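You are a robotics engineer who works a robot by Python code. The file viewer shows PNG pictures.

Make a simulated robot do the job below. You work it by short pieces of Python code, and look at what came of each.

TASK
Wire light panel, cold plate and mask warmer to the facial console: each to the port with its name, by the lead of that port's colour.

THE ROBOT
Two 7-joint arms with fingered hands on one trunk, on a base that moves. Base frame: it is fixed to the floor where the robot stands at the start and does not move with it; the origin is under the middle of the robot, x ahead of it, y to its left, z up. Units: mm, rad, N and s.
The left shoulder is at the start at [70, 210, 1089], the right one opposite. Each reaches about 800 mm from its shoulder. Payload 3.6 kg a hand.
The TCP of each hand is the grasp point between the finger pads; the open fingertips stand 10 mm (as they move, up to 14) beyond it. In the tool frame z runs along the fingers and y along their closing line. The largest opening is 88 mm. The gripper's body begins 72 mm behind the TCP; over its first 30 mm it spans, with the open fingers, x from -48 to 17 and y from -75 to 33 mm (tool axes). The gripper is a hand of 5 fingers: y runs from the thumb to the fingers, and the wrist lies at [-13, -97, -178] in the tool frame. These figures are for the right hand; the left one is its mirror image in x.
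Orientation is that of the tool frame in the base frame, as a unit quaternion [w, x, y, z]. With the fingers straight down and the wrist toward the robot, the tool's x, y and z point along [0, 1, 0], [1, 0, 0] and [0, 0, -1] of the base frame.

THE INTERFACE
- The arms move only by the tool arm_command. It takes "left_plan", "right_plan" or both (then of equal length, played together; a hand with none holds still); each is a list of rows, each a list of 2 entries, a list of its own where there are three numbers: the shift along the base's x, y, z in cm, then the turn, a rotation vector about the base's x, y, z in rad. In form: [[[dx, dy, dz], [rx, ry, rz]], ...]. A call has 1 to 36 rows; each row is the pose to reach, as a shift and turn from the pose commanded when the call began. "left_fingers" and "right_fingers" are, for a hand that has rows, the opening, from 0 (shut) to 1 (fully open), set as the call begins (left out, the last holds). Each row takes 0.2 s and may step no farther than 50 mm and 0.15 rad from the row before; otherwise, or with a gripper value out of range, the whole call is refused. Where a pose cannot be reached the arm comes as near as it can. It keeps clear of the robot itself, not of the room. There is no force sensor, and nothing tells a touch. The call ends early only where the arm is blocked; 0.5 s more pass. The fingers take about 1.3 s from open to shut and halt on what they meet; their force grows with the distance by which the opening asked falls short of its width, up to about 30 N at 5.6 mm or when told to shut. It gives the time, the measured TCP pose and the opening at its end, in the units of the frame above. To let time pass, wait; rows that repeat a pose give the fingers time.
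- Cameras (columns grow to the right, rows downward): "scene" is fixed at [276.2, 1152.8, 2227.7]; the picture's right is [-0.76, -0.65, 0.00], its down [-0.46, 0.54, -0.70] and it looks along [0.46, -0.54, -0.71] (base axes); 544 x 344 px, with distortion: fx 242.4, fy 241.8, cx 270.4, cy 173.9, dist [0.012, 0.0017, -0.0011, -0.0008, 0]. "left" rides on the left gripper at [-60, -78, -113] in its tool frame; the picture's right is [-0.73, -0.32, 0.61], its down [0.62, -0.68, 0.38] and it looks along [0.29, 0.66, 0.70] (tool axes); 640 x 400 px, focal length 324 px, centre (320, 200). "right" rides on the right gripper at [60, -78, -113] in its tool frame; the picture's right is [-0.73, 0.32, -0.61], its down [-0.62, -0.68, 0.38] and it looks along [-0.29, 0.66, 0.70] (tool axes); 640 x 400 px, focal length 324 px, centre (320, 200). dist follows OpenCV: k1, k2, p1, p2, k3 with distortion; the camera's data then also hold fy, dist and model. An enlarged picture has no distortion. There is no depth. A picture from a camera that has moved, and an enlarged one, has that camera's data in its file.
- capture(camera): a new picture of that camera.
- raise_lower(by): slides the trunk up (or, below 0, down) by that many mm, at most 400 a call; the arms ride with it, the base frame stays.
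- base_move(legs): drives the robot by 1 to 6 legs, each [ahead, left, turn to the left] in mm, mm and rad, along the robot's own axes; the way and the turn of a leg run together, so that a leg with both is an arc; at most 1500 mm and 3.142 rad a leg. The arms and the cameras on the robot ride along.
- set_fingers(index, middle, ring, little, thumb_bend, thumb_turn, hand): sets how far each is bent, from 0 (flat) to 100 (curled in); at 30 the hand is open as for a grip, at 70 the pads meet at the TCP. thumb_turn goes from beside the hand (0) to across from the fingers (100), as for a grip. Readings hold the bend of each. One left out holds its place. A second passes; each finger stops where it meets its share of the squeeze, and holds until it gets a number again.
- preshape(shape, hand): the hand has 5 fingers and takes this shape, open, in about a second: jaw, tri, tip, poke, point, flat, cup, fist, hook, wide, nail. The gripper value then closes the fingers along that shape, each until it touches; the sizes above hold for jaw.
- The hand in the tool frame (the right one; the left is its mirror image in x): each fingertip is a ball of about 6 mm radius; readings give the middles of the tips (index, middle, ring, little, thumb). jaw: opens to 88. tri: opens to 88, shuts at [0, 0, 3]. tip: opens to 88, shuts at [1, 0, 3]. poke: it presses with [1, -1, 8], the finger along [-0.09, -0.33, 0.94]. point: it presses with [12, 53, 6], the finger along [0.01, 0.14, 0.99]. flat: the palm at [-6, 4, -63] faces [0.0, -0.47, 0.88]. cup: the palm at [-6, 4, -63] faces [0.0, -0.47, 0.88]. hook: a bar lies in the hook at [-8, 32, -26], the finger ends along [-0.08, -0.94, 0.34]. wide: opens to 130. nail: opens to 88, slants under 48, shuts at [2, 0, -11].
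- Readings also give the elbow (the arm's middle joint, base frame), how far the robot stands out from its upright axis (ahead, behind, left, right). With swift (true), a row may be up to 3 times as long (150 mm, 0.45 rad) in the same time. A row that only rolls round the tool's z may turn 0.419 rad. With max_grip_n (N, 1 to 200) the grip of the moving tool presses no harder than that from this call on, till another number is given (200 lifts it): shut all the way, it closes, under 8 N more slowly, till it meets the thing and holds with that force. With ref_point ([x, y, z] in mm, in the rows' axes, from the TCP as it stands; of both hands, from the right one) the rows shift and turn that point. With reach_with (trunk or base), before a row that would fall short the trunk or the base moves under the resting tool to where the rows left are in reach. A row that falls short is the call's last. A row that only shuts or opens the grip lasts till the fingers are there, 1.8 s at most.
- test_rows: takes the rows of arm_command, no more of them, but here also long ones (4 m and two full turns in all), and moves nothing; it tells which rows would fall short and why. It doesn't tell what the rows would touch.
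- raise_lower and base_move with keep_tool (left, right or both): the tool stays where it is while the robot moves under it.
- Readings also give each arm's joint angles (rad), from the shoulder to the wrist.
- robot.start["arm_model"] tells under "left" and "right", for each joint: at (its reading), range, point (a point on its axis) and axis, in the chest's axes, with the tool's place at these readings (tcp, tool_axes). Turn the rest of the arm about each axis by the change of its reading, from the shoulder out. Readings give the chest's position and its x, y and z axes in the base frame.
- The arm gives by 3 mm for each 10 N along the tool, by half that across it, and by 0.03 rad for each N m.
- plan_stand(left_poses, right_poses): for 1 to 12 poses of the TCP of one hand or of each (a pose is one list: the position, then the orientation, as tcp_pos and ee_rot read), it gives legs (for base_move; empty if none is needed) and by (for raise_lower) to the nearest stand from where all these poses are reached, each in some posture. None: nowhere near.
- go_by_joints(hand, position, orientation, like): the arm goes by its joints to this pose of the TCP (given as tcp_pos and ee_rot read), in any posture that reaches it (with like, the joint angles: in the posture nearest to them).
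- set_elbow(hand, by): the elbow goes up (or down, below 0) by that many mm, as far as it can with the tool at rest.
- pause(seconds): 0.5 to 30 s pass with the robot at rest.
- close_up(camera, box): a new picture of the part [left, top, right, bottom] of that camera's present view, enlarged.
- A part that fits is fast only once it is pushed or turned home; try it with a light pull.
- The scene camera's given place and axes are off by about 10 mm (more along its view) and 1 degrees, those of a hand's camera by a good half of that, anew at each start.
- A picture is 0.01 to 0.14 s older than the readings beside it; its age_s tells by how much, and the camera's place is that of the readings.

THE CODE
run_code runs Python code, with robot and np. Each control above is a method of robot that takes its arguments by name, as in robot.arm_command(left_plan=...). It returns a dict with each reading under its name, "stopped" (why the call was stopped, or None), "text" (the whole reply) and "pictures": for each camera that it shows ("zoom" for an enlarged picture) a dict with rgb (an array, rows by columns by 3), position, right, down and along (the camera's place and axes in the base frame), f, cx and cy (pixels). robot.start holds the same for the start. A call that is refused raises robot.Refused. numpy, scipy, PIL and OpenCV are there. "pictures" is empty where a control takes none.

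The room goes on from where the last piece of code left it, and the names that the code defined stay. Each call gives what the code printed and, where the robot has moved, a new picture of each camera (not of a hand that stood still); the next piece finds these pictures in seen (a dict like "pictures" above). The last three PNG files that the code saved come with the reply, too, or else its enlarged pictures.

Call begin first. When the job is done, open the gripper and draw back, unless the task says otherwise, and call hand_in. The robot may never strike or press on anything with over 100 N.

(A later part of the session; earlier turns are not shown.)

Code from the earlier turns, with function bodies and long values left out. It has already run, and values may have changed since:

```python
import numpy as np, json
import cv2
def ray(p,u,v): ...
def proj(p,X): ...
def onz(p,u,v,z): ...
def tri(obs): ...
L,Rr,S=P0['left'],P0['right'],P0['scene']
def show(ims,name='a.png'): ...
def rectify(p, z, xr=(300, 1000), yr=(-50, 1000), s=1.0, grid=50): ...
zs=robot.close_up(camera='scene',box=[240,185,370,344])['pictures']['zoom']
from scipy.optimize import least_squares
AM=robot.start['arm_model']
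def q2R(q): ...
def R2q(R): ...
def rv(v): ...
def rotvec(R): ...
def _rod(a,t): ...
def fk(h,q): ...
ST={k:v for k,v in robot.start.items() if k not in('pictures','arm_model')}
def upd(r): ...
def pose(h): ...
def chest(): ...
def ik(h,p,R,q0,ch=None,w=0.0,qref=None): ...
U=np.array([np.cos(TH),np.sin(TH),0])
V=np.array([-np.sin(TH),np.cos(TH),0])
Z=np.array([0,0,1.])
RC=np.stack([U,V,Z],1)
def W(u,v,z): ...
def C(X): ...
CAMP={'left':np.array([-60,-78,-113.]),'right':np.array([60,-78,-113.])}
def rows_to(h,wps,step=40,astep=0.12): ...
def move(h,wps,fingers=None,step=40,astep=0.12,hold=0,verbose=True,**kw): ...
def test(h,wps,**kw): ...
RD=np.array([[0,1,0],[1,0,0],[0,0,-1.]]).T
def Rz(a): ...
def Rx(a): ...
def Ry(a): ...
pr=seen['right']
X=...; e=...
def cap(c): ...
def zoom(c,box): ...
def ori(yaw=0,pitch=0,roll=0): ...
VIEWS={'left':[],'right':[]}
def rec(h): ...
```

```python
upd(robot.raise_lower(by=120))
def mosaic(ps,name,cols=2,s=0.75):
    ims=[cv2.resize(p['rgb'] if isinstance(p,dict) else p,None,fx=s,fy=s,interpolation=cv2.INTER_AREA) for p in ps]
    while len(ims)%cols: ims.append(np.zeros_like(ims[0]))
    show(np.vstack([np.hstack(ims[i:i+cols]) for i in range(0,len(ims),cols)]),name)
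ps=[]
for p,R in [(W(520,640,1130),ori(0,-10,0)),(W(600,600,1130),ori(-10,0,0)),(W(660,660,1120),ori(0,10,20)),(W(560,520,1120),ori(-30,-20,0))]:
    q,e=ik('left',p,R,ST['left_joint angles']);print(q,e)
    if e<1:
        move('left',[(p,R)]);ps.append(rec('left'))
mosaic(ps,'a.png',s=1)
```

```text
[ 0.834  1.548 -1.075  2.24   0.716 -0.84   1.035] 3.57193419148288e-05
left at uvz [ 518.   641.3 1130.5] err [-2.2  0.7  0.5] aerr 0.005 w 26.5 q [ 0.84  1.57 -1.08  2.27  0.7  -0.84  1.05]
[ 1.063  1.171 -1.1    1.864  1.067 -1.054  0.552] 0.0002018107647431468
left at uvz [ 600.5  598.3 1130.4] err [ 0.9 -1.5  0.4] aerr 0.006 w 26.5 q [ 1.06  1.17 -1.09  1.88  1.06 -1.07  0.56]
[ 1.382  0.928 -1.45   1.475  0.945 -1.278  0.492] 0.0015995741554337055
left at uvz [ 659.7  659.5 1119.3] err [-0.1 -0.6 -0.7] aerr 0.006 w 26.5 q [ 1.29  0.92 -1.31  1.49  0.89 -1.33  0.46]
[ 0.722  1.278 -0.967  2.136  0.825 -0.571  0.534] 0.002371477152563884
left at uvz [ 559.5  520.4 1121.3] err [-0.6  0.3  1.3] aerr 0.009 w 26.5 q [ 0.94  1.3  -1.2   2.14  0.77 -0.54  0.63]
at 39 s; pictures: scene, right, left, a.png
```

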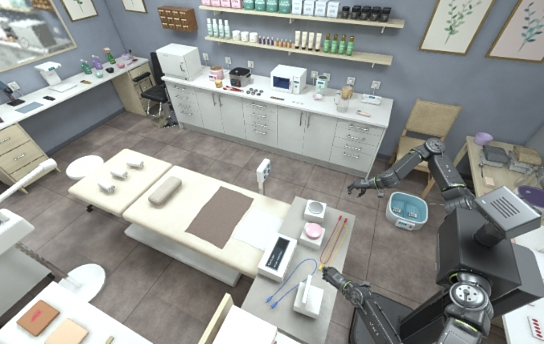

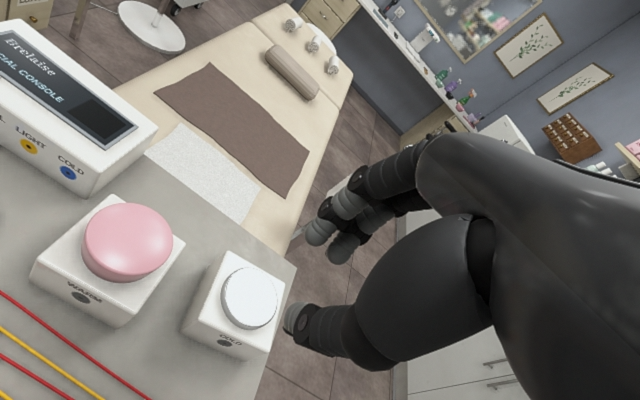

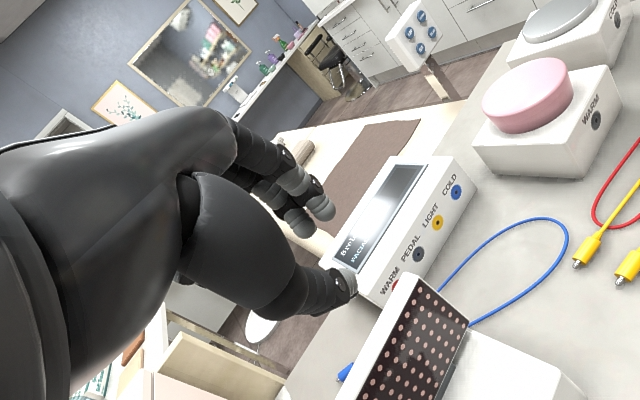

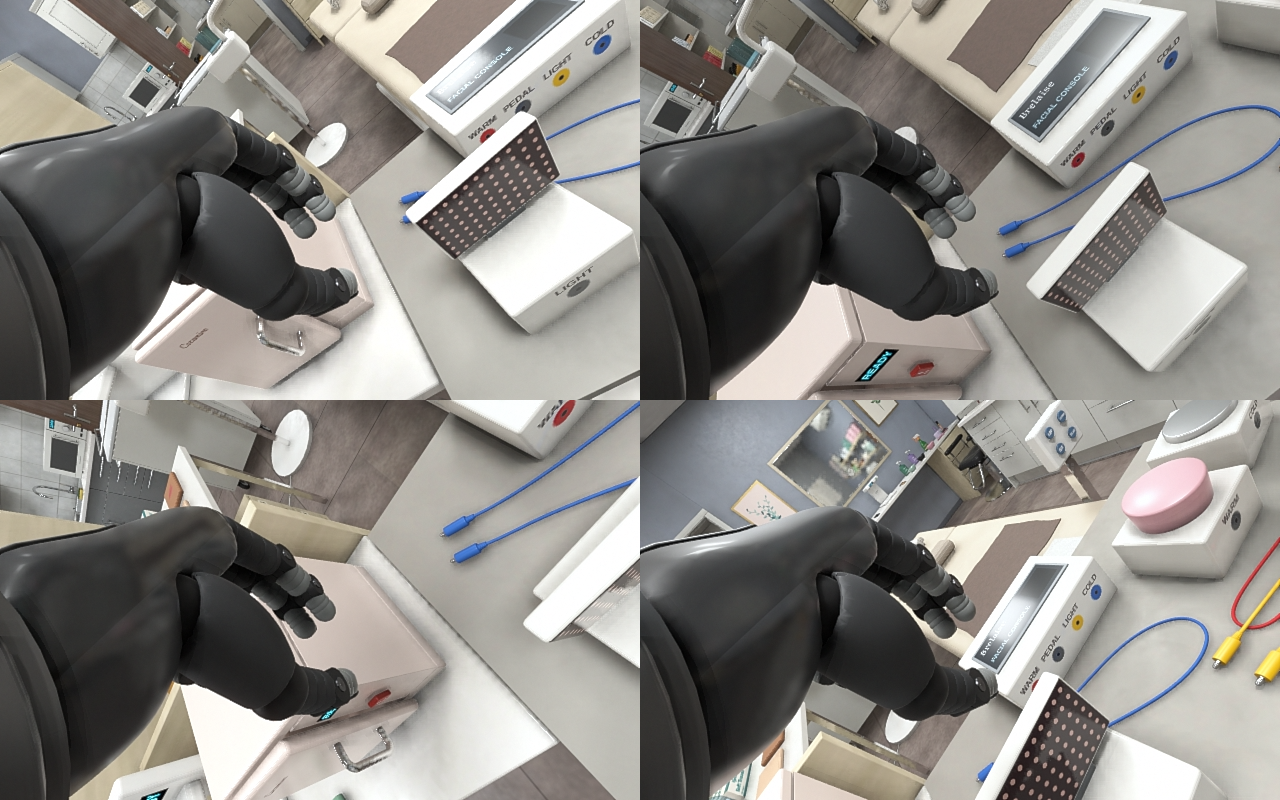

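```python
v=VIEWS['left']
SOCK={}
def T(n,obs):
    X,e=tri(obs);print(n,C(X).round(1),e);return X
SOCK['cCOLD']=T('cCOLD',[(v[1],602,45),(v[2],1170-640,60),(v[4],457,192)])
SOCK['cLIGHT']=T('cLIGHT',[(v[1],562,77),(v[2],1139-640,94),(v[4],438,222)])
SOCK['cPEDAL']=T('cPEDAL',[(v[1],523,107),(v[2],1108-640,127),(v[4],419,254)])
SOCK['cWARM']=T('cWARM',[(v[1],486,136),(v[2],1078-640,159),(v[3],564,12)])
SOCK['dLIGHT']=T('dLIGHT',[(v[0],556,133),(v[1],578,289),(v[2],1207-640,325)])
SOCK['dWARM']=T('dWARM',[(v[4],596,120),(VIEWS['right'][0],108,261),(seen['right'],80,297)])
SOCK['dCOLD']=T('dCOLD',[(Rr,146.5,190),(VIEWS['right'][0],268,321),(seen['right'],224,342)])
T('panel top right front',[(v[1],537,119),(v[2],1149-640,171),(v[4],419,278)])
T('panel top left front',[(v[0],418,99),(v[1],415,222),(v[2],1039-640,299),(v[3],548,242)])
T('blue tip1',[(v[2],998-640,235),(v[3],441,135),(pr,52,122)])
T('blue tip2',[(v[2],1003-640,256),(v[3],450,162),(pr,17,127)])
T('pink box corner',[(v[0],398,200),(v[2],991-640,351),(v[3],444,263)])
z1=zoom('left',[540,215,640,300]); z2=zoom('left',[400,170,500,270])
```

```text
cCOLD [799.2 301.1 834.3] [1.6, 0.9, 1.7]
cLIGHT [793.3 362.4 840.2] [1.1, 0.5, 1.1]
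cPEDAL [793.1 421.  839.9] [1.8, 0.6, 1.3]
cWARM [786.3 483.4 848.6] [1.2, 2.1, 1.0]
dLIGHT [555.2 543.6 845.9] [2.0, 1.7, 3.6]
dWARM [639.5 182.5 851.2] [9.6, 4.9, 5.0]
dCOLD [682.7 -17.8 845.4] [2.4, 1.2, 1.8]
panel top right front [638.8 481.6 978.8] [0.4, 0.4, 0.4]
panel top left front [626.7 619.  982. ] [2.4, 1.5, 1.5, 0.5]
blue tip1 [797.7 638.7 848.1] [1.2, 7.0, 5.9]
blue tip2 [761.  652.  855.8] [1.3, 8.0, 6.9]
pink box corner [708.8 779.  779.9] [0.7, 2.5, 1.8]
at 39 s; pictures: 047_zoom.png, 048_zoom.png
```

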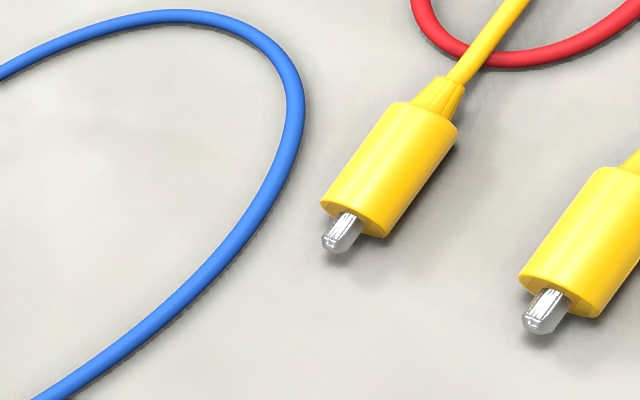

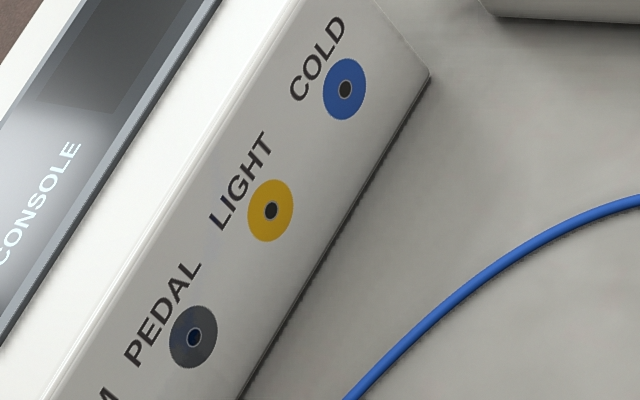

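```python
CAL={'left':np.zeros(7),'right':np.zeros(7)}   # rot(3, cam frame), trans(3, cam frame), focal scale
def camR(p): 
    M=np.stack([p['right'],p['down'],p['along']],1); u,s,vt=np.linalg.svd(M); return u@vt
def fix(p,h,cal=None):
    c=CAL[h] if cal is None else cal
    if 'raw' in p: p=p['raw']
    R=camR(p); R2=R@rv(c[:3]); o=dict(p); o['raw']=p; o['hand']=h
    o['position']=np.array(p['position'])+R@c[3:6]; o['right'],o['down'],o['along']=R2.T; o['f']=p['f']*(1+c[6])
    return o
def warp(p,X,a,b,half=35,s=8,halfb=None):
    hb=half if halfb is None else halfb
    ga=(np.arange(int(2*half*s))+0.5)/s-half; gb=(np.arange(int(2*hb*s))+0.5)/s-hb
    P=X+ga[None,:,None]*a+gb[:,None,None]*b
    uv=proj(p,P.reshape(-1,3)).reshape(len(gb),len(ga),2).astype(np.float32)-PIXOFF
    return cv2.remap(p['rgb'],uv[...,0],uv[...,1],cv2.INTER_LINEAR,borderValue=(255,0,255))
PIXOFF=0.5
NRM={k:-U for k in SOCK}
def zoom_at(h,X,pic,w=108):
    uv=proj(pic,X); hh=w*400/640
    if not(8<uv[0]<632 and 8<uv[1]<392): return None
    l=int(np.clip(uv[0]-w/2,0,640-w));t=int(np.clip(uv[1]-hh/2,0,400-hh))
    z=zoom(h,[l,t,l+w,t+int(round(hh))]); z['tcp'],z['R']=pose(h); return fix(z,h)
def fitcircle(P):
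    P=np.array(P);keep=np.ones(len(P),bool)
    for it in range(6):
        A=np.c_[2*P[keep],np.ones(keep.sum())];s=np.linalg.lstsq(A,(P[keep]**2).sum(1),rcond=None)[0]
        c=s[:2];r=np.sqrt(s[2]+c@c);e=np.linalg.norm(P-c,axis=1)-r
        keep=np.abs(e)<max(2.0*np.std(e[keep]),1.0)
    return c,r,np.std(e[keep]),keep.mean()
def det_sock(z,X,n,half=30,s=8):
    a=np.cross(-n,Z);a/=np.linalg.norm(a);b=-Z
    im=warp(z,X,a,b,half,s); g=cv2.GaussianBlur(im.astype(np.float32).min(2),(0,0),1.5)
    bad=(im[...,0]>250)&(im[...,1]<5)&(im[...,2]>250); g[bad]=np.percentile(g[~bad],70)
    best=None
    for rr in (10,11,12,13):
        k=np.zeros((int(2*15*s)+1,)*2,np.float32);yy,xx=np.mgrid[:k.shape[0],:k.shape[1]];d=np.hypot(xx-k.shape[0]//2,yy-k.shape[0]//2)/s
        i=(d<rr)&(d>5);o=(d>=rr)&(d<rr+2);k[i]=-1/i.sum();k[o]=1/o.sum()
        m=cv2.filter2D(g,-1,k,borderType=cv2.BORDER_REPLICATE);j=np.unravel_index(m.argmax(),m.shape)
        if best is None or m[j]>best[0]: best=(m[j],j[1],j[0],rr)
    sc,cx,cy,rr=best;pts=[]
    for t in np.linspace(0,2*np.pi,90,endpoint=False):
        rs=np.arange((rr-2.5)*s,(rr+2.5)*s,0.5);xs=(cx+rs*np.cos(t)).astype(np.float32);ys=(cy+rs*np.sin(t)).astype(np.float32)
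        pr_=cv2.remap(g,xs[None],ys[None],cv2.INTER_LINEAR)[0];d=np.gradient(pr_);j=d.argmax();pts.append([xs[j],ys[j]])
    pts=np.array(pts,np.float32)
    c,r,sd,fr=fitcircle(pts)
    e=np.abs(np.linalg.norm(pts-c,axis=1)-r);el=cv2.fitEllipse(pts[e<max(3*sd,2)]);c=np.array(el[0])
    Xc=X+((c[0]+0.5)/s-half)*a+((c[1]+0.5)/s-half)*b
    vis=im.copy();cv2.ellipse(vis,el,(0,255,0),1);cv2.circle(vis,(int(round(c[0])),int(round(c[1]))),2,(0,255,0),-1)
    return dict(X=Xc,uv=proj(z,Xc),r=r/s,sd=sd/s,score=sc,vis=vis,frac=fr)
OBS=[]
def observe(h,names=None,tag=None):
    pic=fix(rec(h),h);out=[]
    for k in (names or SOCK):
        X=SOCK[k];d=pic['position']-X;dist=np.linalg.norm(d)
        if (X-pic['position'])@pic['along']<30 or d@NRM[k]/dist<0.25: continue
        uv=proj(pic,X); w=int(np.clip(324*110/dist,108,400))
        z=zoom_at(h,X,pic,w)
        if z is None: continue
        D=det_sock(z,X,NRM[k])
        ok=D['score']>35 and D['sd']<0.45 and 9<D['r']<14
        cv2.putText(D['vis'],f"{k} r{D['r']:.1f} sd{D['sd']:.2f} s{D['score']:.0f} {'OK' if ok else 'no'}",(4,24),0,0.75,(255,0,0),2)
        out.append(D['vis'])
        if ok:
            raw={a:b for a,b in z['raw'].items() if a!='rgb'}
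            OBS.append(dict(h=h,k=k,cam=raw,uv=D['uv'],view=(h,len(VIEWS[h])),dist=dist,base=tuple(ST['robot x, y, heading'])))
    return out
o=observe('left')+observe('right');mosaic(o,'a.png',cols=5,s=0.45)
```

```text
at 39 s; pictures: a.png
```

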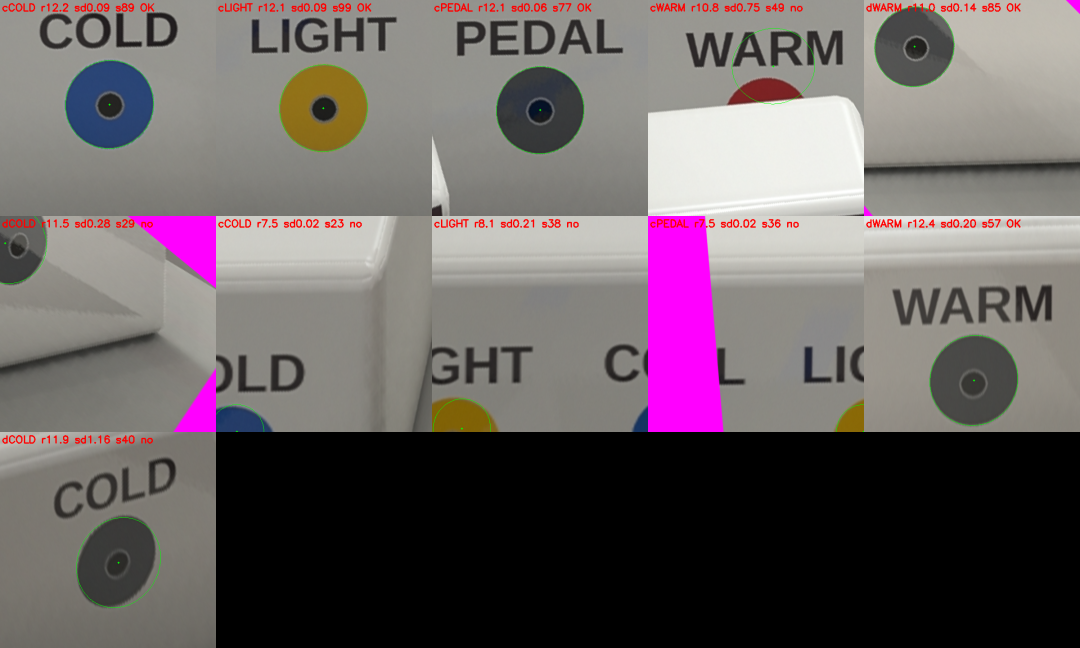

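```python
vr=VIEWS['right']
CL=[]
def click(h,p,k,u,v_,sig=1.0,view=None): CL.append(dict(h=h,k=k,cam={a:b for a,b in p.items() if a!='rgb'},uv=np.array([u+0.5,v_+0.5]),sig=sig))
for k,o in {'cCOLD':[(v[1],602,45),(v[2],530,60),(v[4],457,192),(L,352,181)],'cLIGHT':[(v[1],562,77),(v[2],499,94),(v[4],438,222),(L,334,206)],
 'cPEDAL':[(v[1],523,107),(v[2],468,127),(v[4],419,254),(L,314,230)],'cWARM':[(v[1],486,136),(v[2],438,159),(v[3],564,12)],
 'dLIGHT':[(v[0],556,133),(v[1],578,289),(v[2],567,325)],'dWARM':[(v[4],596,120),(L,459,152)],'dCOLD':[(L,520.5,33)]}.items():
    for p,a,b in o: click('left',p,k,a,b)
for k,o in {'cCOLD':[(pr,232,264),(vr[0],89,121),(vr[1],68,172)],'cLIGHT':[(pr,202,244),(vr[0],44,88),(vr[1],29,146)],'cPEDAL':[(pr,171,222)],'cWARM':[(pr,138,199)],
 'dWARM':[(vr[0],108,261),(vr[1],80,297)],'dCOLD':[(Rr,146.5,190),(vr[0],268,321),(vr[1],224,342)]}.items():
    for p,a,b in o: click('right',p,k,a,b)
def BA(obs,usef=False,verbose=True):
    ks=[k for k in SOCK if sum(o['k']==k for o in obs)>=1]
    pre=[(o,camR(o['cam'])) for o in obs]
    def res(x):
        cal={'left':x[:7],'right':x[7:14]};Rc={h:rv(cal[h][:3]) for h in cal};P={k:x[14+3*i:17+3*i] for i,k in enumerate(ks)};out=[]
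        for o,R in pre:
            c=cal[o['h']];cam=o['cam'];d=Rc[o['h']].T@(R.T@(P[o['k']]-cam['position'])-c[3:6])
            f=cam['f']*(1+c[6]);e=(np.array([cam['cx'],cam['cy']])+f*d[:2]/d[2]-o['uv'])/f
            out.append(e*d[2]/np.hypot(0.3,d[2]*(o['sig']/324 if 'sig' in o else 0.0012)))
        pri=np.r_[[1/0.015]*3,[1/7]*3,1/(0.01 if usef else 1e-5)]
        return np.r_[np.concatenate(out),x[:7]*pri,x[7:14]*pri,(x[14:]-x0[14:])/100]
    x0=np.r_[CAL['left'],CAL['right'],np.concatenate([SOCK[k] for k in ks])]
    s=least_squares(res,x0,loss='soft_l1',f_scale=2,x_scale=np.r_[np.tile(np.r_[[0.01]*3,[5]*3,0.01],2),[5]*(3*len(ks))])
    CAL['left']=s.x[:7];CAL['right']=s.x[7:14]
    cov=np.linalg.inv(s.jac.T@s.jac);sd=np.sqrt(np.diag(cov))
    for i,k in enumerate(ks): SOCK[k]=s.x[14+3*i:17+3*i]
    e=res(s.x)[:2*len(obs)].reshape(-1,2)
    if verbose:
        print('L',(CAL['left']*np.r_[[1000]*3,1,1,1,1000]).round(1),(sd[:7]*np.r_[[1000]*3,1,1,1,1000]).round(1));print('R',(CAL['right']*np.r_[[1000]*3,1,1,1,1000]).round(1),(sd[7:14]*np.r_[[1000]*3,1,1,1,1000]).round(1))
        for i,k in enumerate(ks): print(k,C(SOCK[k]).round(1),sd[14+3*i:17+3*i].round(1))
        print('rms',np.sqrt((e**2).mean()).round(2),'max',np.abs(e).max().round(1),len(obs))
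    return e
e=BA(CL+OBS);print(np.linalg.norm(e,axis=1).round(1))
```

```text
L [-1.9  6.   2.3 -4.1  1.1 -2.1  0. ] [6.5 5.4 4.  3.6 4.  1.8 0. ]
R [ 2.3 14.9 -3.3  0.  -7.5  6.6  0. ] [5.4 5.6 4.  3.3 3.8 2.4 0. ]
cCOLD [787.7 309.2 844.3] [1.8 2.2 2.4]
cLIGHT [786.7 366.8 844.3] [1.9 2.2 2.5]
cPEDAL [787.9 424.5 842.8] [2.8 2.2 2.9]
cWARM [788.4 483.  841.8] [3.  2.1 4.3]
dLIGHT [552.  545.8 846.6] [2.  2.2 4. ]
dWARM [651.3 178.3 845.1] [1.4 2.2 2.6]
dCOLD [696.  -23.6 847.3] [2.9 2.3 3.8]
rms 0.63 max 3.3 39
[0.6 0.5 1.2 0.3 0.6 0.5 0.4 1.2 0.4 0.8 0.9 0.4 0.9 0.9 0.2 0.8 1.6 3.5 0.4 0.3 1.  1.5 0.4 0.3 0.4 0.3 0.2 0.2 0.3 0.3 0.4 0.4 0.6 0.9 0.4 1.2 0.7 0.1 0.1]
at 39 s; pictures: none, as the robot has not moved
```

```python
ZT=810
BOX={'table':([455,-115,0],[925,708,ZT]),'console':([787,262,800],[910,530,900]),'warmer':([648,110,800],[795,248,935]),'cold':([685,-95,800],[840,55,905]),
 'lbase':([548,475,800],[665,622,888]),'lpanel':([622,478,800],[660,622,988]),'pink':([690,770,700],[1100,1200,1060]),'desk2':([520,708,0],[1100,1400,800]),'remote':([930,-250,700],[1150,50,1100])}
HS=np.array([[0,20,-14,16],[0,-20,-14,16],[-15,20,-50,33],[0,-35,-52,26],[-14,-18,-88,42],[-13,-60,-130,45],[-13,-97,-178,58],[60,-78,-113,28],[30,-75,-130,28]],float)
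def spheres(h,p,R,q=None,ch=None):
    S_=HS.copy()
    if h=='left': S_[:,0]*=-1
    out=[np.r_[p+R@s[:3],s[3]] for s in S_]
    if q is not None:
        cp,cR=ch if ch is not None else chest();_,_,pts,_=fk(h,q);pts=pts@cR.T+cp
        for t in np.linspace(0,0.85,6): out.append(np.r_[pts[3]+(pts[5]-pts[3])*t,55])
        for t in (0.4,0.7): out.append(np.r_[pts[1]+(pts[3]-pts[1])*t,60])
    return np.array(out)
def clear(S_,skip=0):
    c=C(S_[skip:,:3]);best=(1e9,None,None)
    for k,(lo,hi) in BOX.items():
        d=np.linalg.norm(np.maximum(np.maximum(np.array(lo)-c,c-np.array(hi)),0),axis=1)-S_[skip:,3]
        if d.min()<best[0]: best=(round(float(d.min()),1),k,int(d.argmin())+skip)
    return best
def other(h): return 'left' if h=='right' else 'right'
def armgap(S_,h):
    o=other(h);T_=spheres(o,*pose(o),ST[o+'_joint angles'])
    return float((np.linalg.norm(S_[:,None,:3]-T_[None,:,:3],axis=2)-S_[:,None,3]-T_[None,:,3]).min())
def check(h,wps,q=None,start=None,skip=0,ch=None):
    pc,Rc=start or pose(h);q=np.array(ST[h+'_joint angles']) if q is None else q;worst=(1e9,);emax=0;gap=1e9
    for p,R in wps:
        p=np.array(p,float);R=Rc if R is None else R;d=p-pc;w=rotvec(R@Rc.T);n=max(1,int(np.ceil(max(np.linalg.norm(d)/40,np.linalg.norm(w)/0.2))))
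        for i in range(1,n+1):
            pi=pc+d*i/n;Ri=rv(w*i/n)@Rc;q,e=ik(h,pi,Ri,q,ch=ch);emax=max(emax,e);S_=spheres(h,pi,Ri,q,ch);c=clear(S_,skip)
            if c[0]<worst[0]: worst=c
            gap=min(gap,armgap(S_,h))
        pc,Rc=p,R
    return dict(clear=worst,ikerr=round(emax,1),gap=round(gap),q=q)
def safe(h,wps,minc=25,skip=0,ming=20,**kw):
    c=check(h,wps,skip=skip)
    if c['clear'][0]<minc or c['ikerr']>1 or c['gap']<ming: print('NOT MOVED',h,c); return None
    return move(h,wps,**kw)
def campic(h,p,R):
    sg=-1 if h=='left' else 1
    if h=='right': ax=np.array([[-0.7263,0.3223,-0.6072],[-0.6227,-0.6827,0.3825],[-0.2912,0.6558,0.6965]])
    else: ax=np.array([[-0.7263,-0.3223,0.6072],[0.6227,-0.6827,0.3825],[0.2912,0.6558,0.6965]])
    return dict(position=p+R@CAMP[h],right=R@ax[0],down=R@ax[1],along=R@ax[2],f=324.1,cx=320,cy=200)
def free_px(h,uv):
    u=uv[0] if h=='right' else 640-uv[0]
    return 20<u<620 and 20<uv[1]<380 and (u<265 or (uv[1]<110 and u<620) or (u<340 and uv[1]<170))
def occl(a,b):
    P=C(a[None]+(b-a)[None]*np.linspace(0.05,0.93,25)[:,None])
    return any(np.any(np.all((P>np.array(lo)+3)&(P<np.array(hi)-3),axis=1)) for lo,hi in BOX.values())
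def vis_socks(h,p,R):
    c=campic(h,p,R);out=[]
    for k,X in SOCK.items():
        d=c['position']-X;n=np.linalg.norm(d)
        if -d@c['along']>30 and d@NRM[k]/n>0.4 and n<480 and free_px(h,proj(c,X)) and not occl(c['position'],X+NRM[k]*8): out.append(k)
    return out
def survey(h,n,ur,vr_,zr,seed=0,minv=3):
    rng=np.random.default_rng(seed);done=0;vis=[]
    for it in range(6000):
        p=W(rng.uniform(*ur),rng.uniform(*vr_),rng.uniform(*zr));R=ori(rng.uniform(-70,70),rng.uniform(-50,25),rng.uniform(-50,50))
        if len(vis_socks(h,p,R))<minv or clear(spheres(h,p,R))[0]<45: continue
        if np.linalg.norm(rotvec(R@pose(h)[1].T))<0.45: continue
        q,e=ik(h,p,R,ST[h+'_joint angles'])
        if e>0.5 or np.abs(q-ST[h+'_joint angles']).max()>1.6: continue
        c=check(h,[(p,R)])
        rg=np.array(AM[h]['range'])
        if c['clear'][0]<45 or c['ikerr']>0.5 or c['gap']<60 or np.min(np.minimum(c['q']-rg[:,0],rg[:,1]-c['q']))<0.12: continue
        move(h,[(p,R)],hold=1);vis+=observe(h,vis_socks(h,*pose(h)));done+=1
        if done>=n: break
    return vis
safe('right',[(W(520,-120,1150),ori(0,-10,0))])
o=survey('left',7,(450,720),(200,560),(930,1100),seed=1)
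mosaic(o,'a.png',cols=8,s=0.3)
e=BA(CL+OBS)
```

```text
right at uvz [ 521.1 -122.3 1148.9] err [ 1.7 -1.9 -1.1] aerr 0.005 w 25.1 q [ 2.01  1.7  -2.14  2.06 -2.1   0.74 -2.56]
left at uvz [ 690.2  352.1 1030.1] err [-1.3 -0.5 -0.1] aerr 0.008 w 26.5 q [ 1.14  0.49 -1.54  1.49  0.42 -0.71  0.06]
left at uvz [ 609.4  501.7 1053.1] err [ 1.2 -0.3 -0.4] aerr 0.007 w 26.5 q [ 0.82  1.07 -1.17  1.83  0.84 -0.47  0.66]
left at uvz [ 523.   407.8 1066.5] err [-0.5  0.2 -0.4] aerr 0.008 w 26.5 q [ 0.49  0.76 -1.2   2.26 -0.48 -1.26  0.83]
left at uvz [ 576.3  488.5 1040.6] err [-1.5  0.1  1.3] aerr 0.006 w 26.5 q [ 0.59  0.89 -0.75  1.81  1.02 -1.06  1.04]
left at uvz [ 642.6  460.3 1066. ] err [ 1.   0.2 -0.9] aerr 0.005 w 26.5 q [ 0.92  0.69 -1.16  1.82  0.34 -1.21  0.4 ]
left at uvz [497.2 496.7 982. ] err [-0.8  0.4  0.9] aerr 0.008 w 26.5 q [-0.07  0.93 -0.72  2.13 -0.55 -0.79  1.9 ]
left at uvz [578.5 406.6 989.8] err [ 1.  -0.6 -2. ] aerr 0.006 w 26.5 q [ 0.32  0.78 -0.93  1.79 -0.86 -0.22  1.54]
L [-4.9  5.5  0.5 -2.1  6.7 -1.3 -0. ] [2.1 2.  1.3 0.8 0.9 0.7 0. ]
R [ 5.  10.8 -4.4 -4.9 -5.9  8.   0. ] [5.  5.4 3.8 2.8 2.9 2.  0. ]
cCOLD [785.6 313.8 839.7] [0.7 0.3 0.7]
cLIGHT [784.7 371.6 839.5] [0.7 0.4 0.7]
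cPEDAL [784.4 429.3 838.8] [0.8 0.4 0.8]
cWARM [784.4 487.3 837.7] [0.9 0.5 1.1]
dLIGHT [548.1 549.  843.1] [1.4 0.8 3.8]
dWARM [650.2 182.2 839.7] [0.8 0.6 0.8]
dCOLD [694.6 -19.2 842.9] [2.2 1.1 3.1]
rms 0.77 max 3.3 62
at 60 s; pictures: scene, right, left, a.png
```

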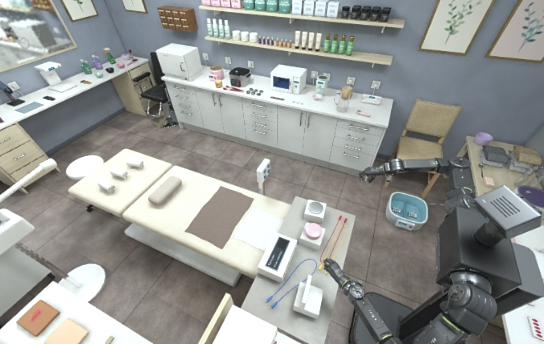

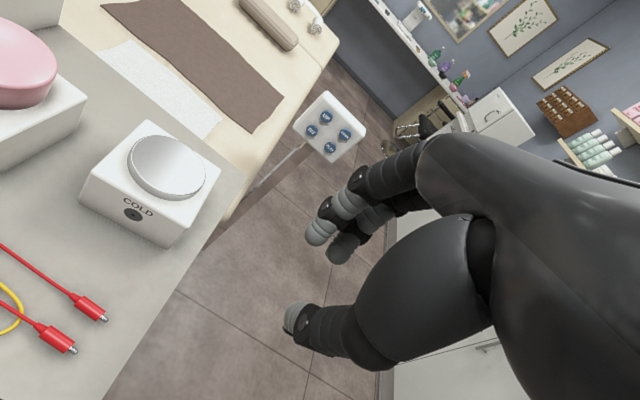

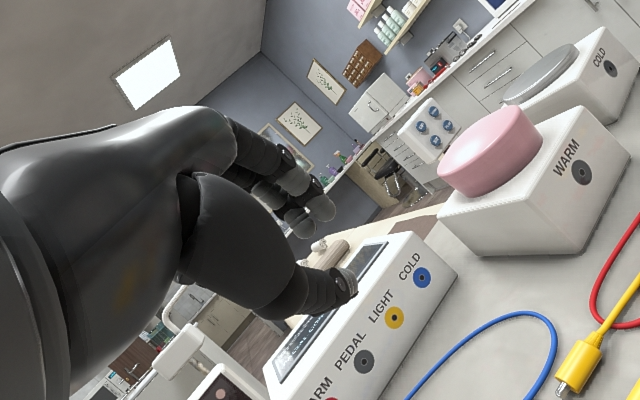

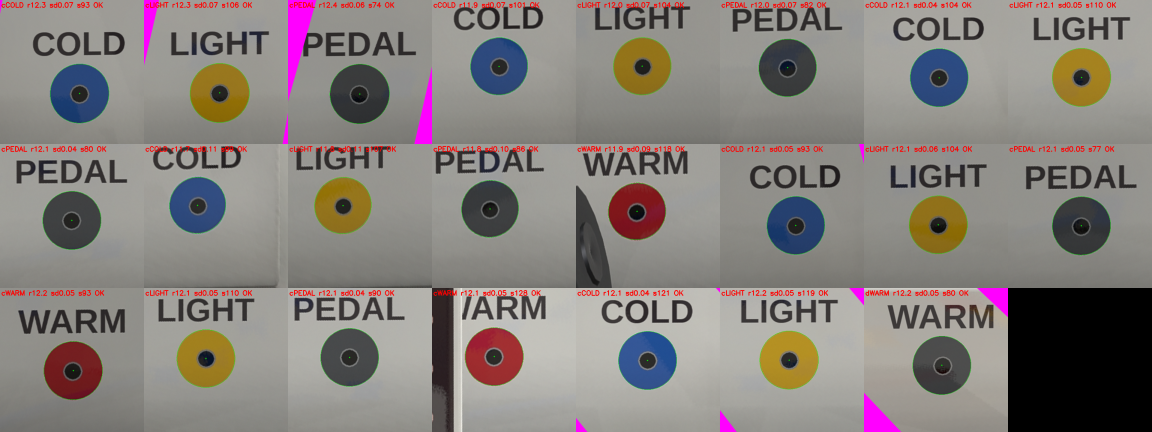

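```python
safe('left',[(W(560,430,1080),ori(-20,-30,0)),(W(480,640,1080),ori(-10,-10,0))])
o=observe('left',['dLIGHT'])
safe('left',[(W(420,620,960),ori(0,-25,0))]);o+=observe('left',['dLIGHT'])
safe('left',[(W(400,720,1000),ori(-25,-15,10))]);o+=observe('left',['dLIGHT'])
safe('right',[(W(540,100,1080),ori(0,-10,0))])
o+=survey('right',6,(500,720),(100,430),(930,1100),seed=2)
mosaic(o,'a.png',cols=8,s=0.3)
e=BA(CL+OBS)
```

```text
left at uvz [ 481.   642.2 1082.3] err [0.4 2.4 2.3] aerr 0.002 w 26.5 q [ 0.71  1.66 -1.2   2.26  0.53 -0.53  1.06]
left at uvz [417.8 618.4 958. ] err [-1.6 -2.1 -2. ] aerr 0.004 w 26.5 q [ 0.44  1.42 -1.58  2.18 -0.83 -0.96  2.14]
left at uvz [400.9 720.1 999. ] err [ 0.9  0.3 -1. ] aerr 0.005 w 26.5 q [ 0.57  1.77 -1.55  2.06 -1.32 -0.32  2.44]
right at uvz [ 539.6  101.1 1080.6] err [-0.7  0.9  0.6] aerr 0.002 w 25.1 q [ 1.67  1.02 -2.12  2.25 -2.74  1.09 -1.47]
right at uvz [587.7 160.7 990.4] err [ 1.7 -0.6  1.6] aerr 0.001 w 25.1 q [ 1.54  0.74 -2.15  1.6  -1.7   0.42 -2.  ]
right at uvz [ 601.5  295.8 1036. ] err [-2.2  1.  -0.5] aerr 0.007 w 25.1 q [ 1.63  0.07 -2.09  1.42 -2.01  1.15 -2.26]
right at uvz [ 622.6  307.9 1010.9] err [ 1.2 -0.5 -1.9] aerr 0.011 w 25.1 q [ 1.6   0.2  -2.18  1.61 -2.56  0.79 -2.46]
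right at uvz [ 613.9  206.9 1100.4] err [-1.  -0.6  0.4] aerr 0.005 w 25.1 q [ 1.67  0.57 -1.9   1.81 -2.17  1.23 -1.18]
right at uvz [ 568.1  262.8 1064.8] err [ 1.3 -0.2  1.1] aerr 0.007 w 25.1 q [ 1.69  0.34 -1.99  1.71 -1.98  1.16 -1.97]
right at uvz [ 618.6  325.6 1040.8] err [-0.5  0.8 -2. ] aerr 0.008 w 25.1 q [ 1.35  0.34 -1.75  1.64 -2.42  1.2  -0.48]
L [-3.7  7.   1.5 -2.7  6.6 -0.9  0. ] [1.9 1.7 1.2 0.7 0.8 0.6 0. ]
R [ 9.5 11.4 -2.  -2.2 -2.9  5.1  0. ] [2.8 2.4 1.4 0.9 1.2 0.8 0. ]
cCOLD [786.  313.1 839.6] [0.5 0.2 0.5]
cLIGHT [784.8 371.2 839.8] [0.5 0.3 0.5]
cPEDAL [783.9 429.1 839.8] [0.5 0.3 0.5]
cWARM [783.1 487.2 839.5] [0.6 0.4 0.7]
dLIGHT [549.6 549.5 839.5] [0.8 0.4 0.9]
dWARM [650.5 181.3 839.3] [0.5 0.4 0.6]
dCOLD [694.4 -21.  842.9] [1.7 0.8 2.6]
rms 0.91 max 4.6 83
at 83 s; pictures: scene, right, left, a.png
```

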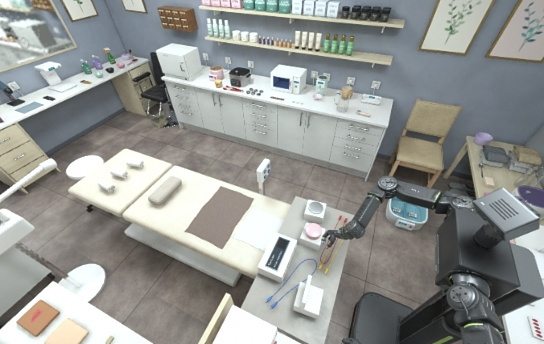

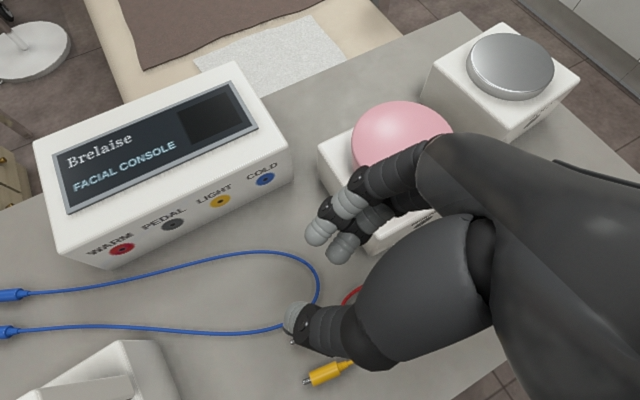

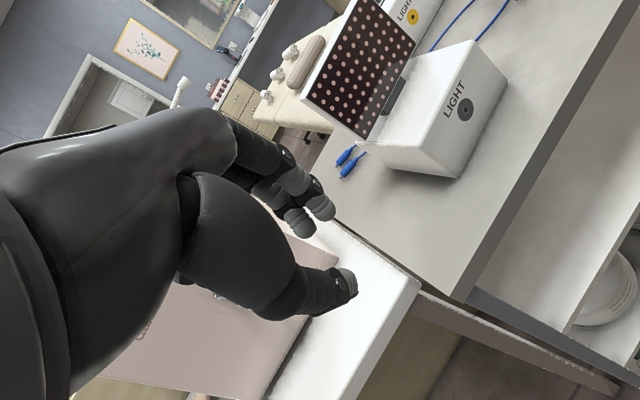

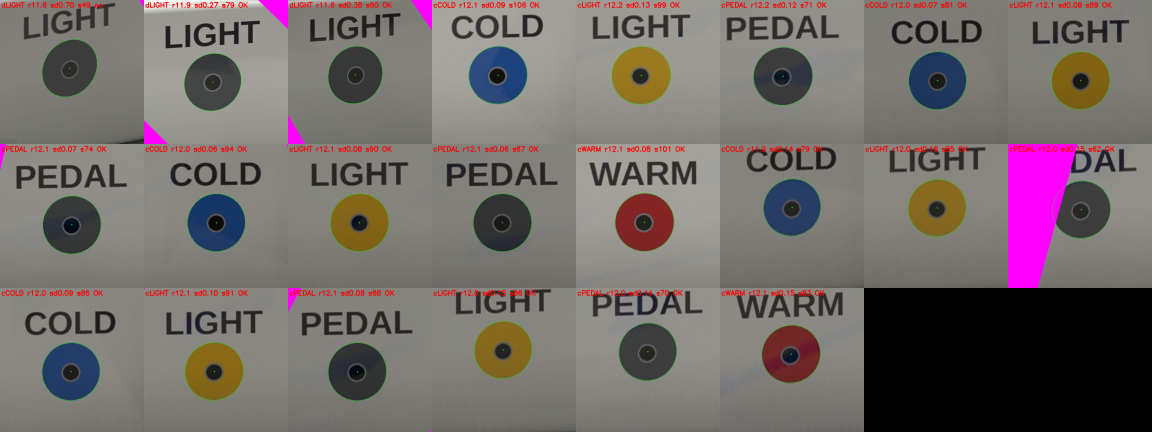

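```python
def top(p,z,ur,vr_,s=2.0,grid=20):
    # up=+u, left=+v
    X=W((ur[0]+ur[1])/2,(vr_[0]+vr_[1])/2,z)
    im=warp(p,X,-V,-U,(vr_[1]-vr_[0])/2,s,(ur[1]-ur[0])/2).copy()
    if grid:
        ov=im.copy();H,Wd=im.shape[:2]
        for x in range(int(np.ceil(ur[0]/grid)*grid),int(ur[1]),grid):
            r=int(round((ur[1]-x)*s-0.5)); cv2.line(ov,(0,r),(Wd,r),(0,200,0),1)
        for y in range(int(np.ceil(vr_[0]/grid)*grid),int(vr_[1]),grid):
            c=int(round((vr_[1]-y)*s-0.5)); cv2.line(ov,(c,0),(c,H),(0,200,0),1)
        im=cv2.addWeighted(im,0.75,ov,0.25,0)
        for x in range(int(np.ceil(ur[0]/grid)*grid),int(ur[1]),grid): cv2.putText(im,str(x),(2,int((ur[1]-x)*s)+4),0,0.38,(255,0,0),1)
        for y in range(int(np.ceil(vr_[0]/grid)*grid),int(vr_[1]),grid): cv2.putText(im,str(y),(int((vr_[1]-y)*s)-12,11),0,0.38,(255,0,0),1)
    return im
def cmask(im,c):
    a=im.astype(float);r,g,b=a[...,0],a[...,1],a[...,2]
    bad=(r>200)&(b>200)&(g<120)
    if c=='blue': m=np.clip((b-r-20)/50,0,1)*(b>g)
    if c=='yellow': m=np.clip((np.minimum(r,g)-b-35)/50,0,1)
    if c=='red': m=np.clip((r-np.maximum(g,b)-45)/40,0,1)*(g<0.5*r)
    return m*~bad
allv=[fix(p,h) for h in VIEWS for p in VIEWS[h]]
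for z in np.arange(800,816,1.5):
    ms=[cmask(top(p,z,(640,760),(290,420),2,0),'blue') for p in allv]
    ms=[m for m in ms if m.sum()>600]
    print(z,len(ms),round(float((np.mean(ms,0)**2).sum()),1),end=' | ')
mosaic(allv,'a.png',cols=5,s=0.4)
```

```text
800.0 22 2119.9 | 801.5 22 2180.4 | 803.0 22 2050.4 | 804.5 22 1797.5 | 806.0 22 1505.0 | 807.5 22 1238.3 | 809.0 22 1028.0 | 810.5 22 866.9 | 812.0 21 800.8 | 813.5 21 703.3 | 815.0 21 626.8 |
at 83 s; pictures: a.png
```

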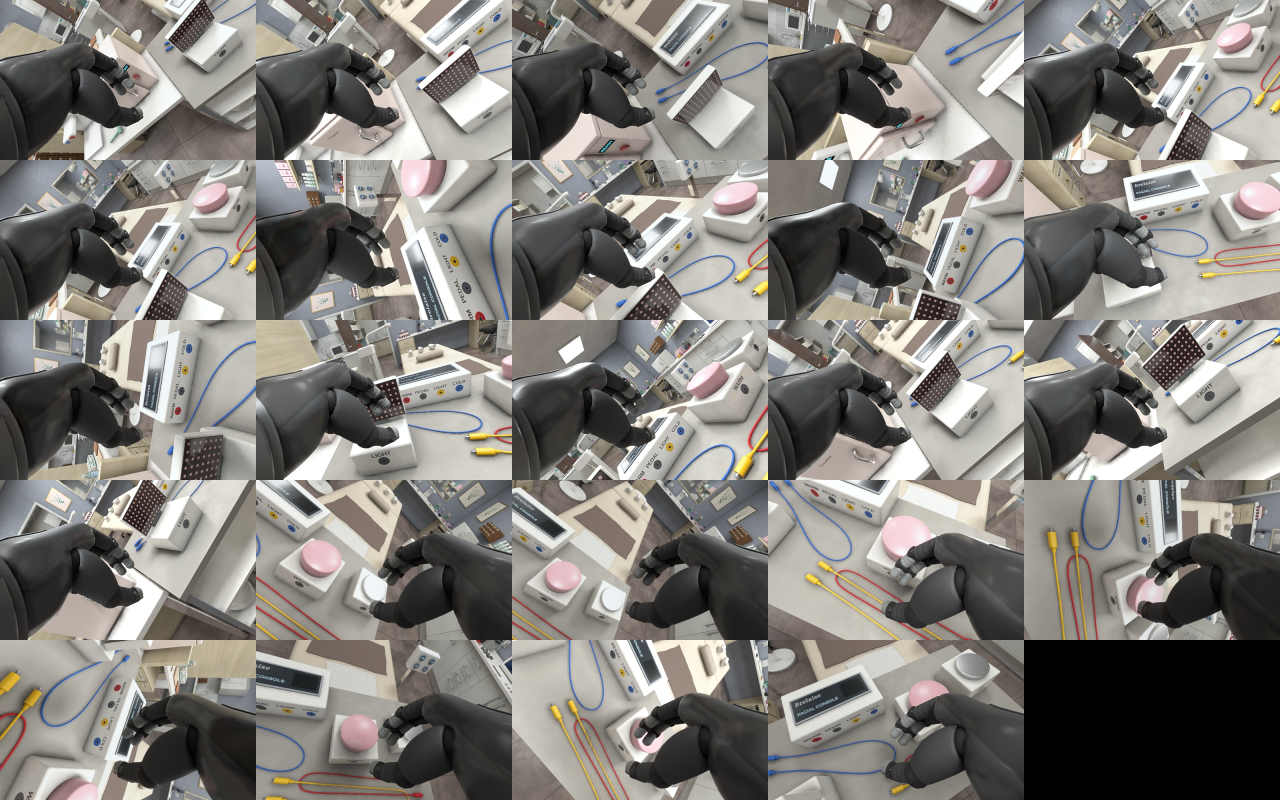

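```python
ZT=800;BOX['table'][1][2]=800
def handmask(h):
    m=np.zeros((400,640),np.uint8)
    poly=np.array([[640,400],[640,170],[470,122],[425,128],[345,165],[300,225],[325,275],[278,300],[282,340],[370,380],[480,340],[520,400]])
    if h=='left': poly=poly*[-1,1]+[640,0]
    cv2.fillPoly(m,[poly],1);return m>0
def comp(ps,z,ur,vr_,s=2,grid=20):
    ims=[]
    for p in ps:
        q=dict(p);im=p['rgb'].copy()
        if p['f']<340: im[handmask(p['hand'])]=(255,0,255)
        q['rgb']=im
        t=top(q,z,ur,vr_,s,0).astype(float);bad=cv2.dilate(((t[...,0]>230)&(t[...,1]<60)&(t[...,2]>230)).astype(np.uint8),np.ones((7,7)))>0;t[bad]=np.nan;ims.append(t)
    import warnings
    with warnings.catch_warnings():
        warnings.simplefilter('ignore');im=np.nan_to_num(np.nanmedian(ims,0)).astype(np.uint8)
    return gridon(im,ur,vr_,s,grid)
def gridon(im,ur,vr_,s,grid):
    if not grid: return im
    im=im.copy();ov=im.copy();H,Wd=im.shape[:2]
    xs=range(int(np.ceil(ur[0]/grid)*grid),int(ur[1]),grid);ys=range(int(np.ceil(vr_[0]/grid)*grid),int(vr_[1]),grid)
    for x in xs: r=int(round((ur[1]-x)*s-0.5)); cv2.line(ov,(0,r),(Wd,r),(0,200,0),1)
    for y in ys: c=int(round((vr_[1]-y)*s-0.5)); cv2.line(ov,(c,0),(c,H),(0,200,0),1)
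    im=cv2.addWeighted(im,0.75,ov,0.25,0)
    for x in xs: cv2.putText(im,str(x),(2,int((ur[1]-x)*s)+4),0,0.38,(255,0,0),1)
    for y in ys: cv2.putText(im,str(y),(int((vr_[1]-y)*s)-12,11),0,0.38,(255,0,0),1)
    return im
show(comp(allv,803,(440,940),(-140,760),1.4,50),'a.png')
show(comp(allv,875,(440,940),(-140,760),1.4,50),'b.png')
```

```text
at 83 s; pictures: a.png, b.png
```

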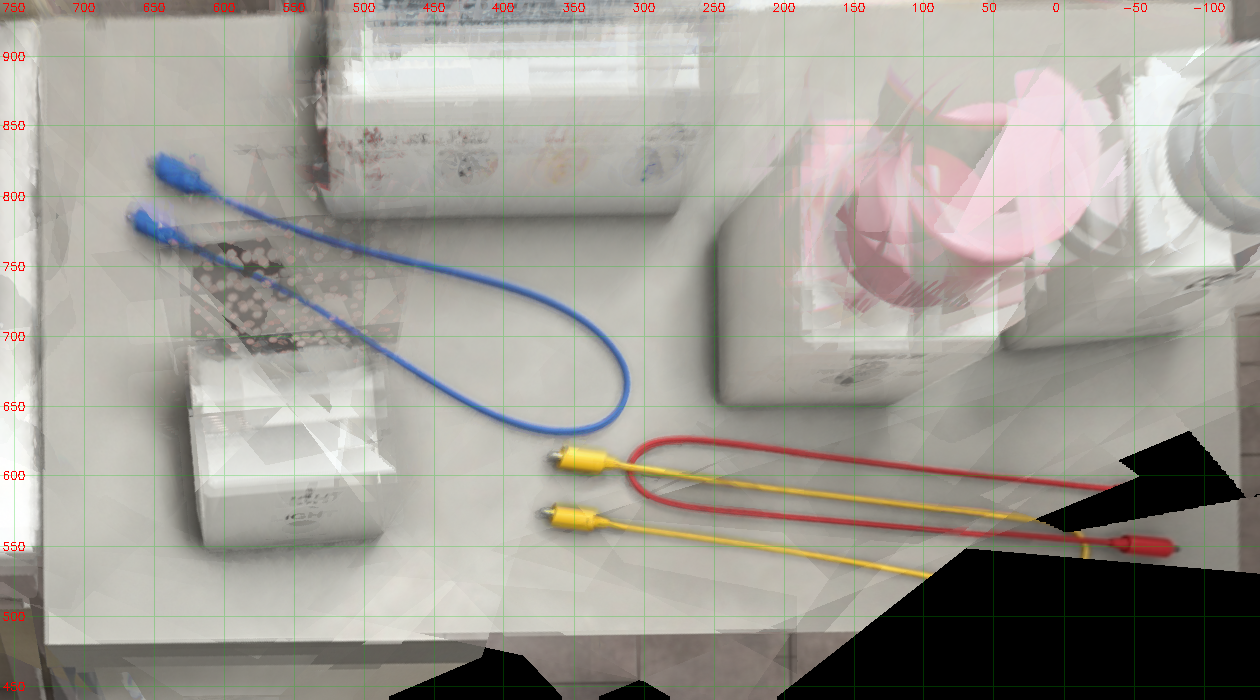

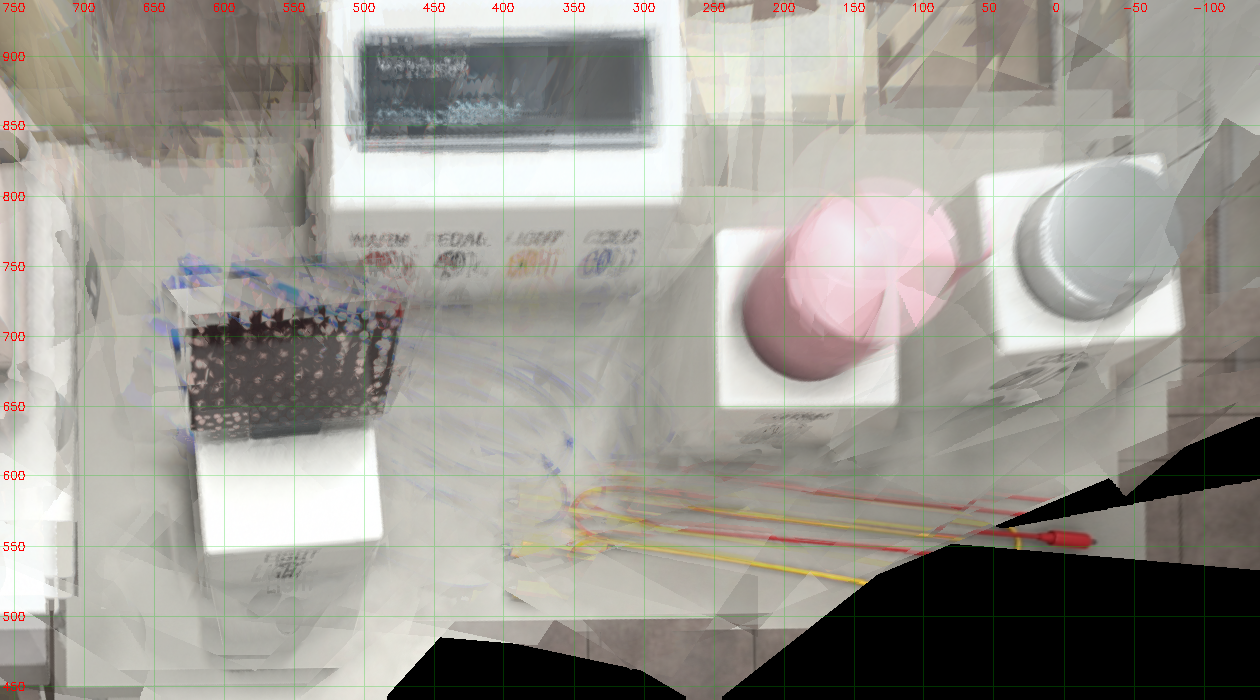

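```python
HEAD={'cCOLD':1,'cLIGHT':1,'cPEDAL':1,'cWARM':1,'dLIGHT':5,'dWARM':1,'dCOLD':8}
def hd(a): return W(np.cos(np.radians(a)),np.sin(np.radians(a)),0)
for k in HEAD: NRM[k]=-hd(HEAD[k])
BOX.update({'table':([483,-132,0],[932,728,800]),'console':([783,274,800],[925,526,892]),'warmer':([649,116,800],[782,248,877]),'pot':([668,134,800],[765,230,922]),'cold':([688,-87,800],[832,60,877]),'cplate':([710,-62,800],[810,36,895]),
 'lbase':([544,486,800],[685,626,877]),'lpanel':([622,482,800],[662,626,982]),'pink':([690,775,700],[1100,1200,1040]),'desk2':([530,728,0],[1100,1400,790])})
def gori(h,psi,phi=0,tau=0):
    s=1 if h=='right' else -1
    return ori(psi-90*s)@Rx(phi)@Ry(s*tau)
def chest_at(u,v,z,yaw=0): return W(u,v,z),RC@Rz(yaw)
def best_ik(h,p,R,ch,n=8,seed=0):
    rng=np.random.default_rng(seed);rg=np.array(AM[h]['range']);best=None
    for i in range(n):
        q0=np.array([0.9,0.6,-1.2,1.5,0,0,0])+rng.normal(0,1,7)*[.4,.4,.5,.3,1.5,.7,1.5]
        q,e=ik(h,p,R,q0,ch=ch)
        m=np.min(np.minimum(q-rg[:,0],rg[:,1]-q))
        if best is None or (e<0.5,m)>(best[1]<0.5,best[2]): best=(q,e,m)
    return best
for st in [(170,430,1250),(170,430,1330),(170,520,1280)]:
    ch=chest_at(*st);print(st)
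    q0=np.array(ST['right_joint angles'])
    seq=[('pick',W(612,345,810),gori('right',84,0,4))]
    q,e=ik('right',*seq[0][1:],q0,ch=ch);print(' pick',q.round(2),round(e,1),clear(spheres('right',*seq[0][1:],q,ch),2))
    for phi in (0,20,35,50):
        for nm,k in (('con','cLIGHT'),('dev','dLIGHT')):
            p=SOCK[k]+NRM[k]*18;R=gori('right',HEAD[k],phi,4)
            c=check('right',[(seq[0][1]+Z*60,seq[0][2]),(p+NRM[k]*40,R),(p,R)],q=q,start=seq[0][1:],ch=ch)
            print(' ',nm,phi,c['q'].round(2),c['ikerr'],clear(spheres('right',p,R,c['q'],ch),5))
```

```text
(170, 430, 1250)
 pick [ 1.33  0.48 -2.22  1.89 -2.82  1.16 -0.99] 0.0 (25.8, 'table', 2)
  con 0 [ 1.27 -0.34 -2.55  0.31 -1.37  1.39 -0.79] 5.9 (21.5, 'lpanel', 14)
  dev 0 [ 1.47 -0.38 -2.25  1.34 -1.53  1.39  0.09] 42.5 (17.6, 'lpanel', 7)
  con 20 [ 1.26  0.04 -1.79  0.77 -1.89  1.36 -0.7 ] 0.0 (52.2, 'console', 5)
  dev 20 [ 1.37 -0.26 -2.09  1.41 -1.73  1.38  0.13] 0.0 (13.5, 'lpanel', 7)
  con 35 [ 1.2   0.21 -1.62  0.92 -1.86  1.23 -0.77] 0.0 (50.5, 'console', 5)
  dev 35 [ 1.16  0.01 -1.84  1.59 -2.05  1.37  0.09] 0.0 (10.3, 'lpanel', 7)
  con 50 [ 1.16  0.32 -1.59  0.96 -1.65  1.05 -0.93] 0.0 (40.0, 'console', 5)
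  dev 50 [ 0.92  0.2  -1.6   1.71 -2.26  1.28 -0.07] 0.0 (7.2, 'lpanel', 7)
(170, 430, 1330)
 pick [ 1.33  0.2  -2.55  1.62 -2.84  0.97 -0.63] 2.2 (25.8, 'table', 2)
  con 0 [ 1.05 -0.31 -2.11  0.19 -1.91  1.28 -0.77] 30.6 (28.3, 'lpanel', 6)
  dev 0 [ 1.18 -0.38 -2.27  1.09 -1.76  1.39  0.02] 42.8 (17.6, 'lpanel', 7)
  con 20 [ 1.06 -0.21 -1.8   0.19 -1.89  1.14 -0.95] 6.8 (52.2, 'console', 5)
  dev 20 [ 1.1  -0.27 -2.08  1.15 -1.95  1.37  0.02] 0.0 (13.5, 'lpanel', 7)
  con 35 [ 1.1  -0.01 -1.82  0.44 -1.64  1.02 -1.  ] 0.0 (50.5, 'console', 5)
  dev 35 [ 0.97 -0.03 -1.86  1.36 -2.19  1.26 -0.02] 0.0 (10.3, 'lpanel', 7)
  con 50 [ 1.08  0.1  -1.79  0.49 -1.35  0.89 -1.23] 0.0 (40.0, 'console', 5)
  dev 50 [ 0.97  0.12 -1.87  1.47 -2.22  0.97 -0.03] 0.0 (7.2, 'lpanel', 7)
(170, 520, 1280)
 pick [ 1.45  0.56 -2.46  1.85 -2.84  0.93 -0.9 ] 15.5 (25.8, 'table', 2)
  con 0 [ 1.25 -0.04 -2.19  0.59 -1.8   1.38 -0.71] 10.1 (25.4, 'lpanel', 14)
  dev 0 [ 1.46 -0.38 -2.43  1.38 -1.49  1.39  0.14] 10.1 (17.6, 'lpanel', 7)
  con 20 [ 1.2   0.26 -1.76  0.88 -1.96  1.29 -0.77] 10.1 (52.2, 'console', 5)
  dev 20 [ 1.31  0.02 -2.11  1.65 -1.93  1.37  0.17] 10.1 (13.5, 'lpanel', 7)
  con 35 [ 1.2   0.38 -1.74  0.94 -1.75  1.1  -0.9 ] 10.1 (50.5, 'console', 5)
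  dev 35 [ 1.04  0.3  -1.8   1.78 -2.22  1.37  0.01] 10.1 (10.3, 'lpanel', 7)
  con 50 [ 1.17  0.45 -1.71  0.89 -1.46  0.96 -1.16] 10.1 (40.0, 'console', 5)
  dev 50 [ 0.96  0.47 -1.73  1.84 -2.25  1.11 -0.1 ] 10.1 (7.2, 'lpanel', 7)
at 83 s; pictures: none, as the robot has not moved
```

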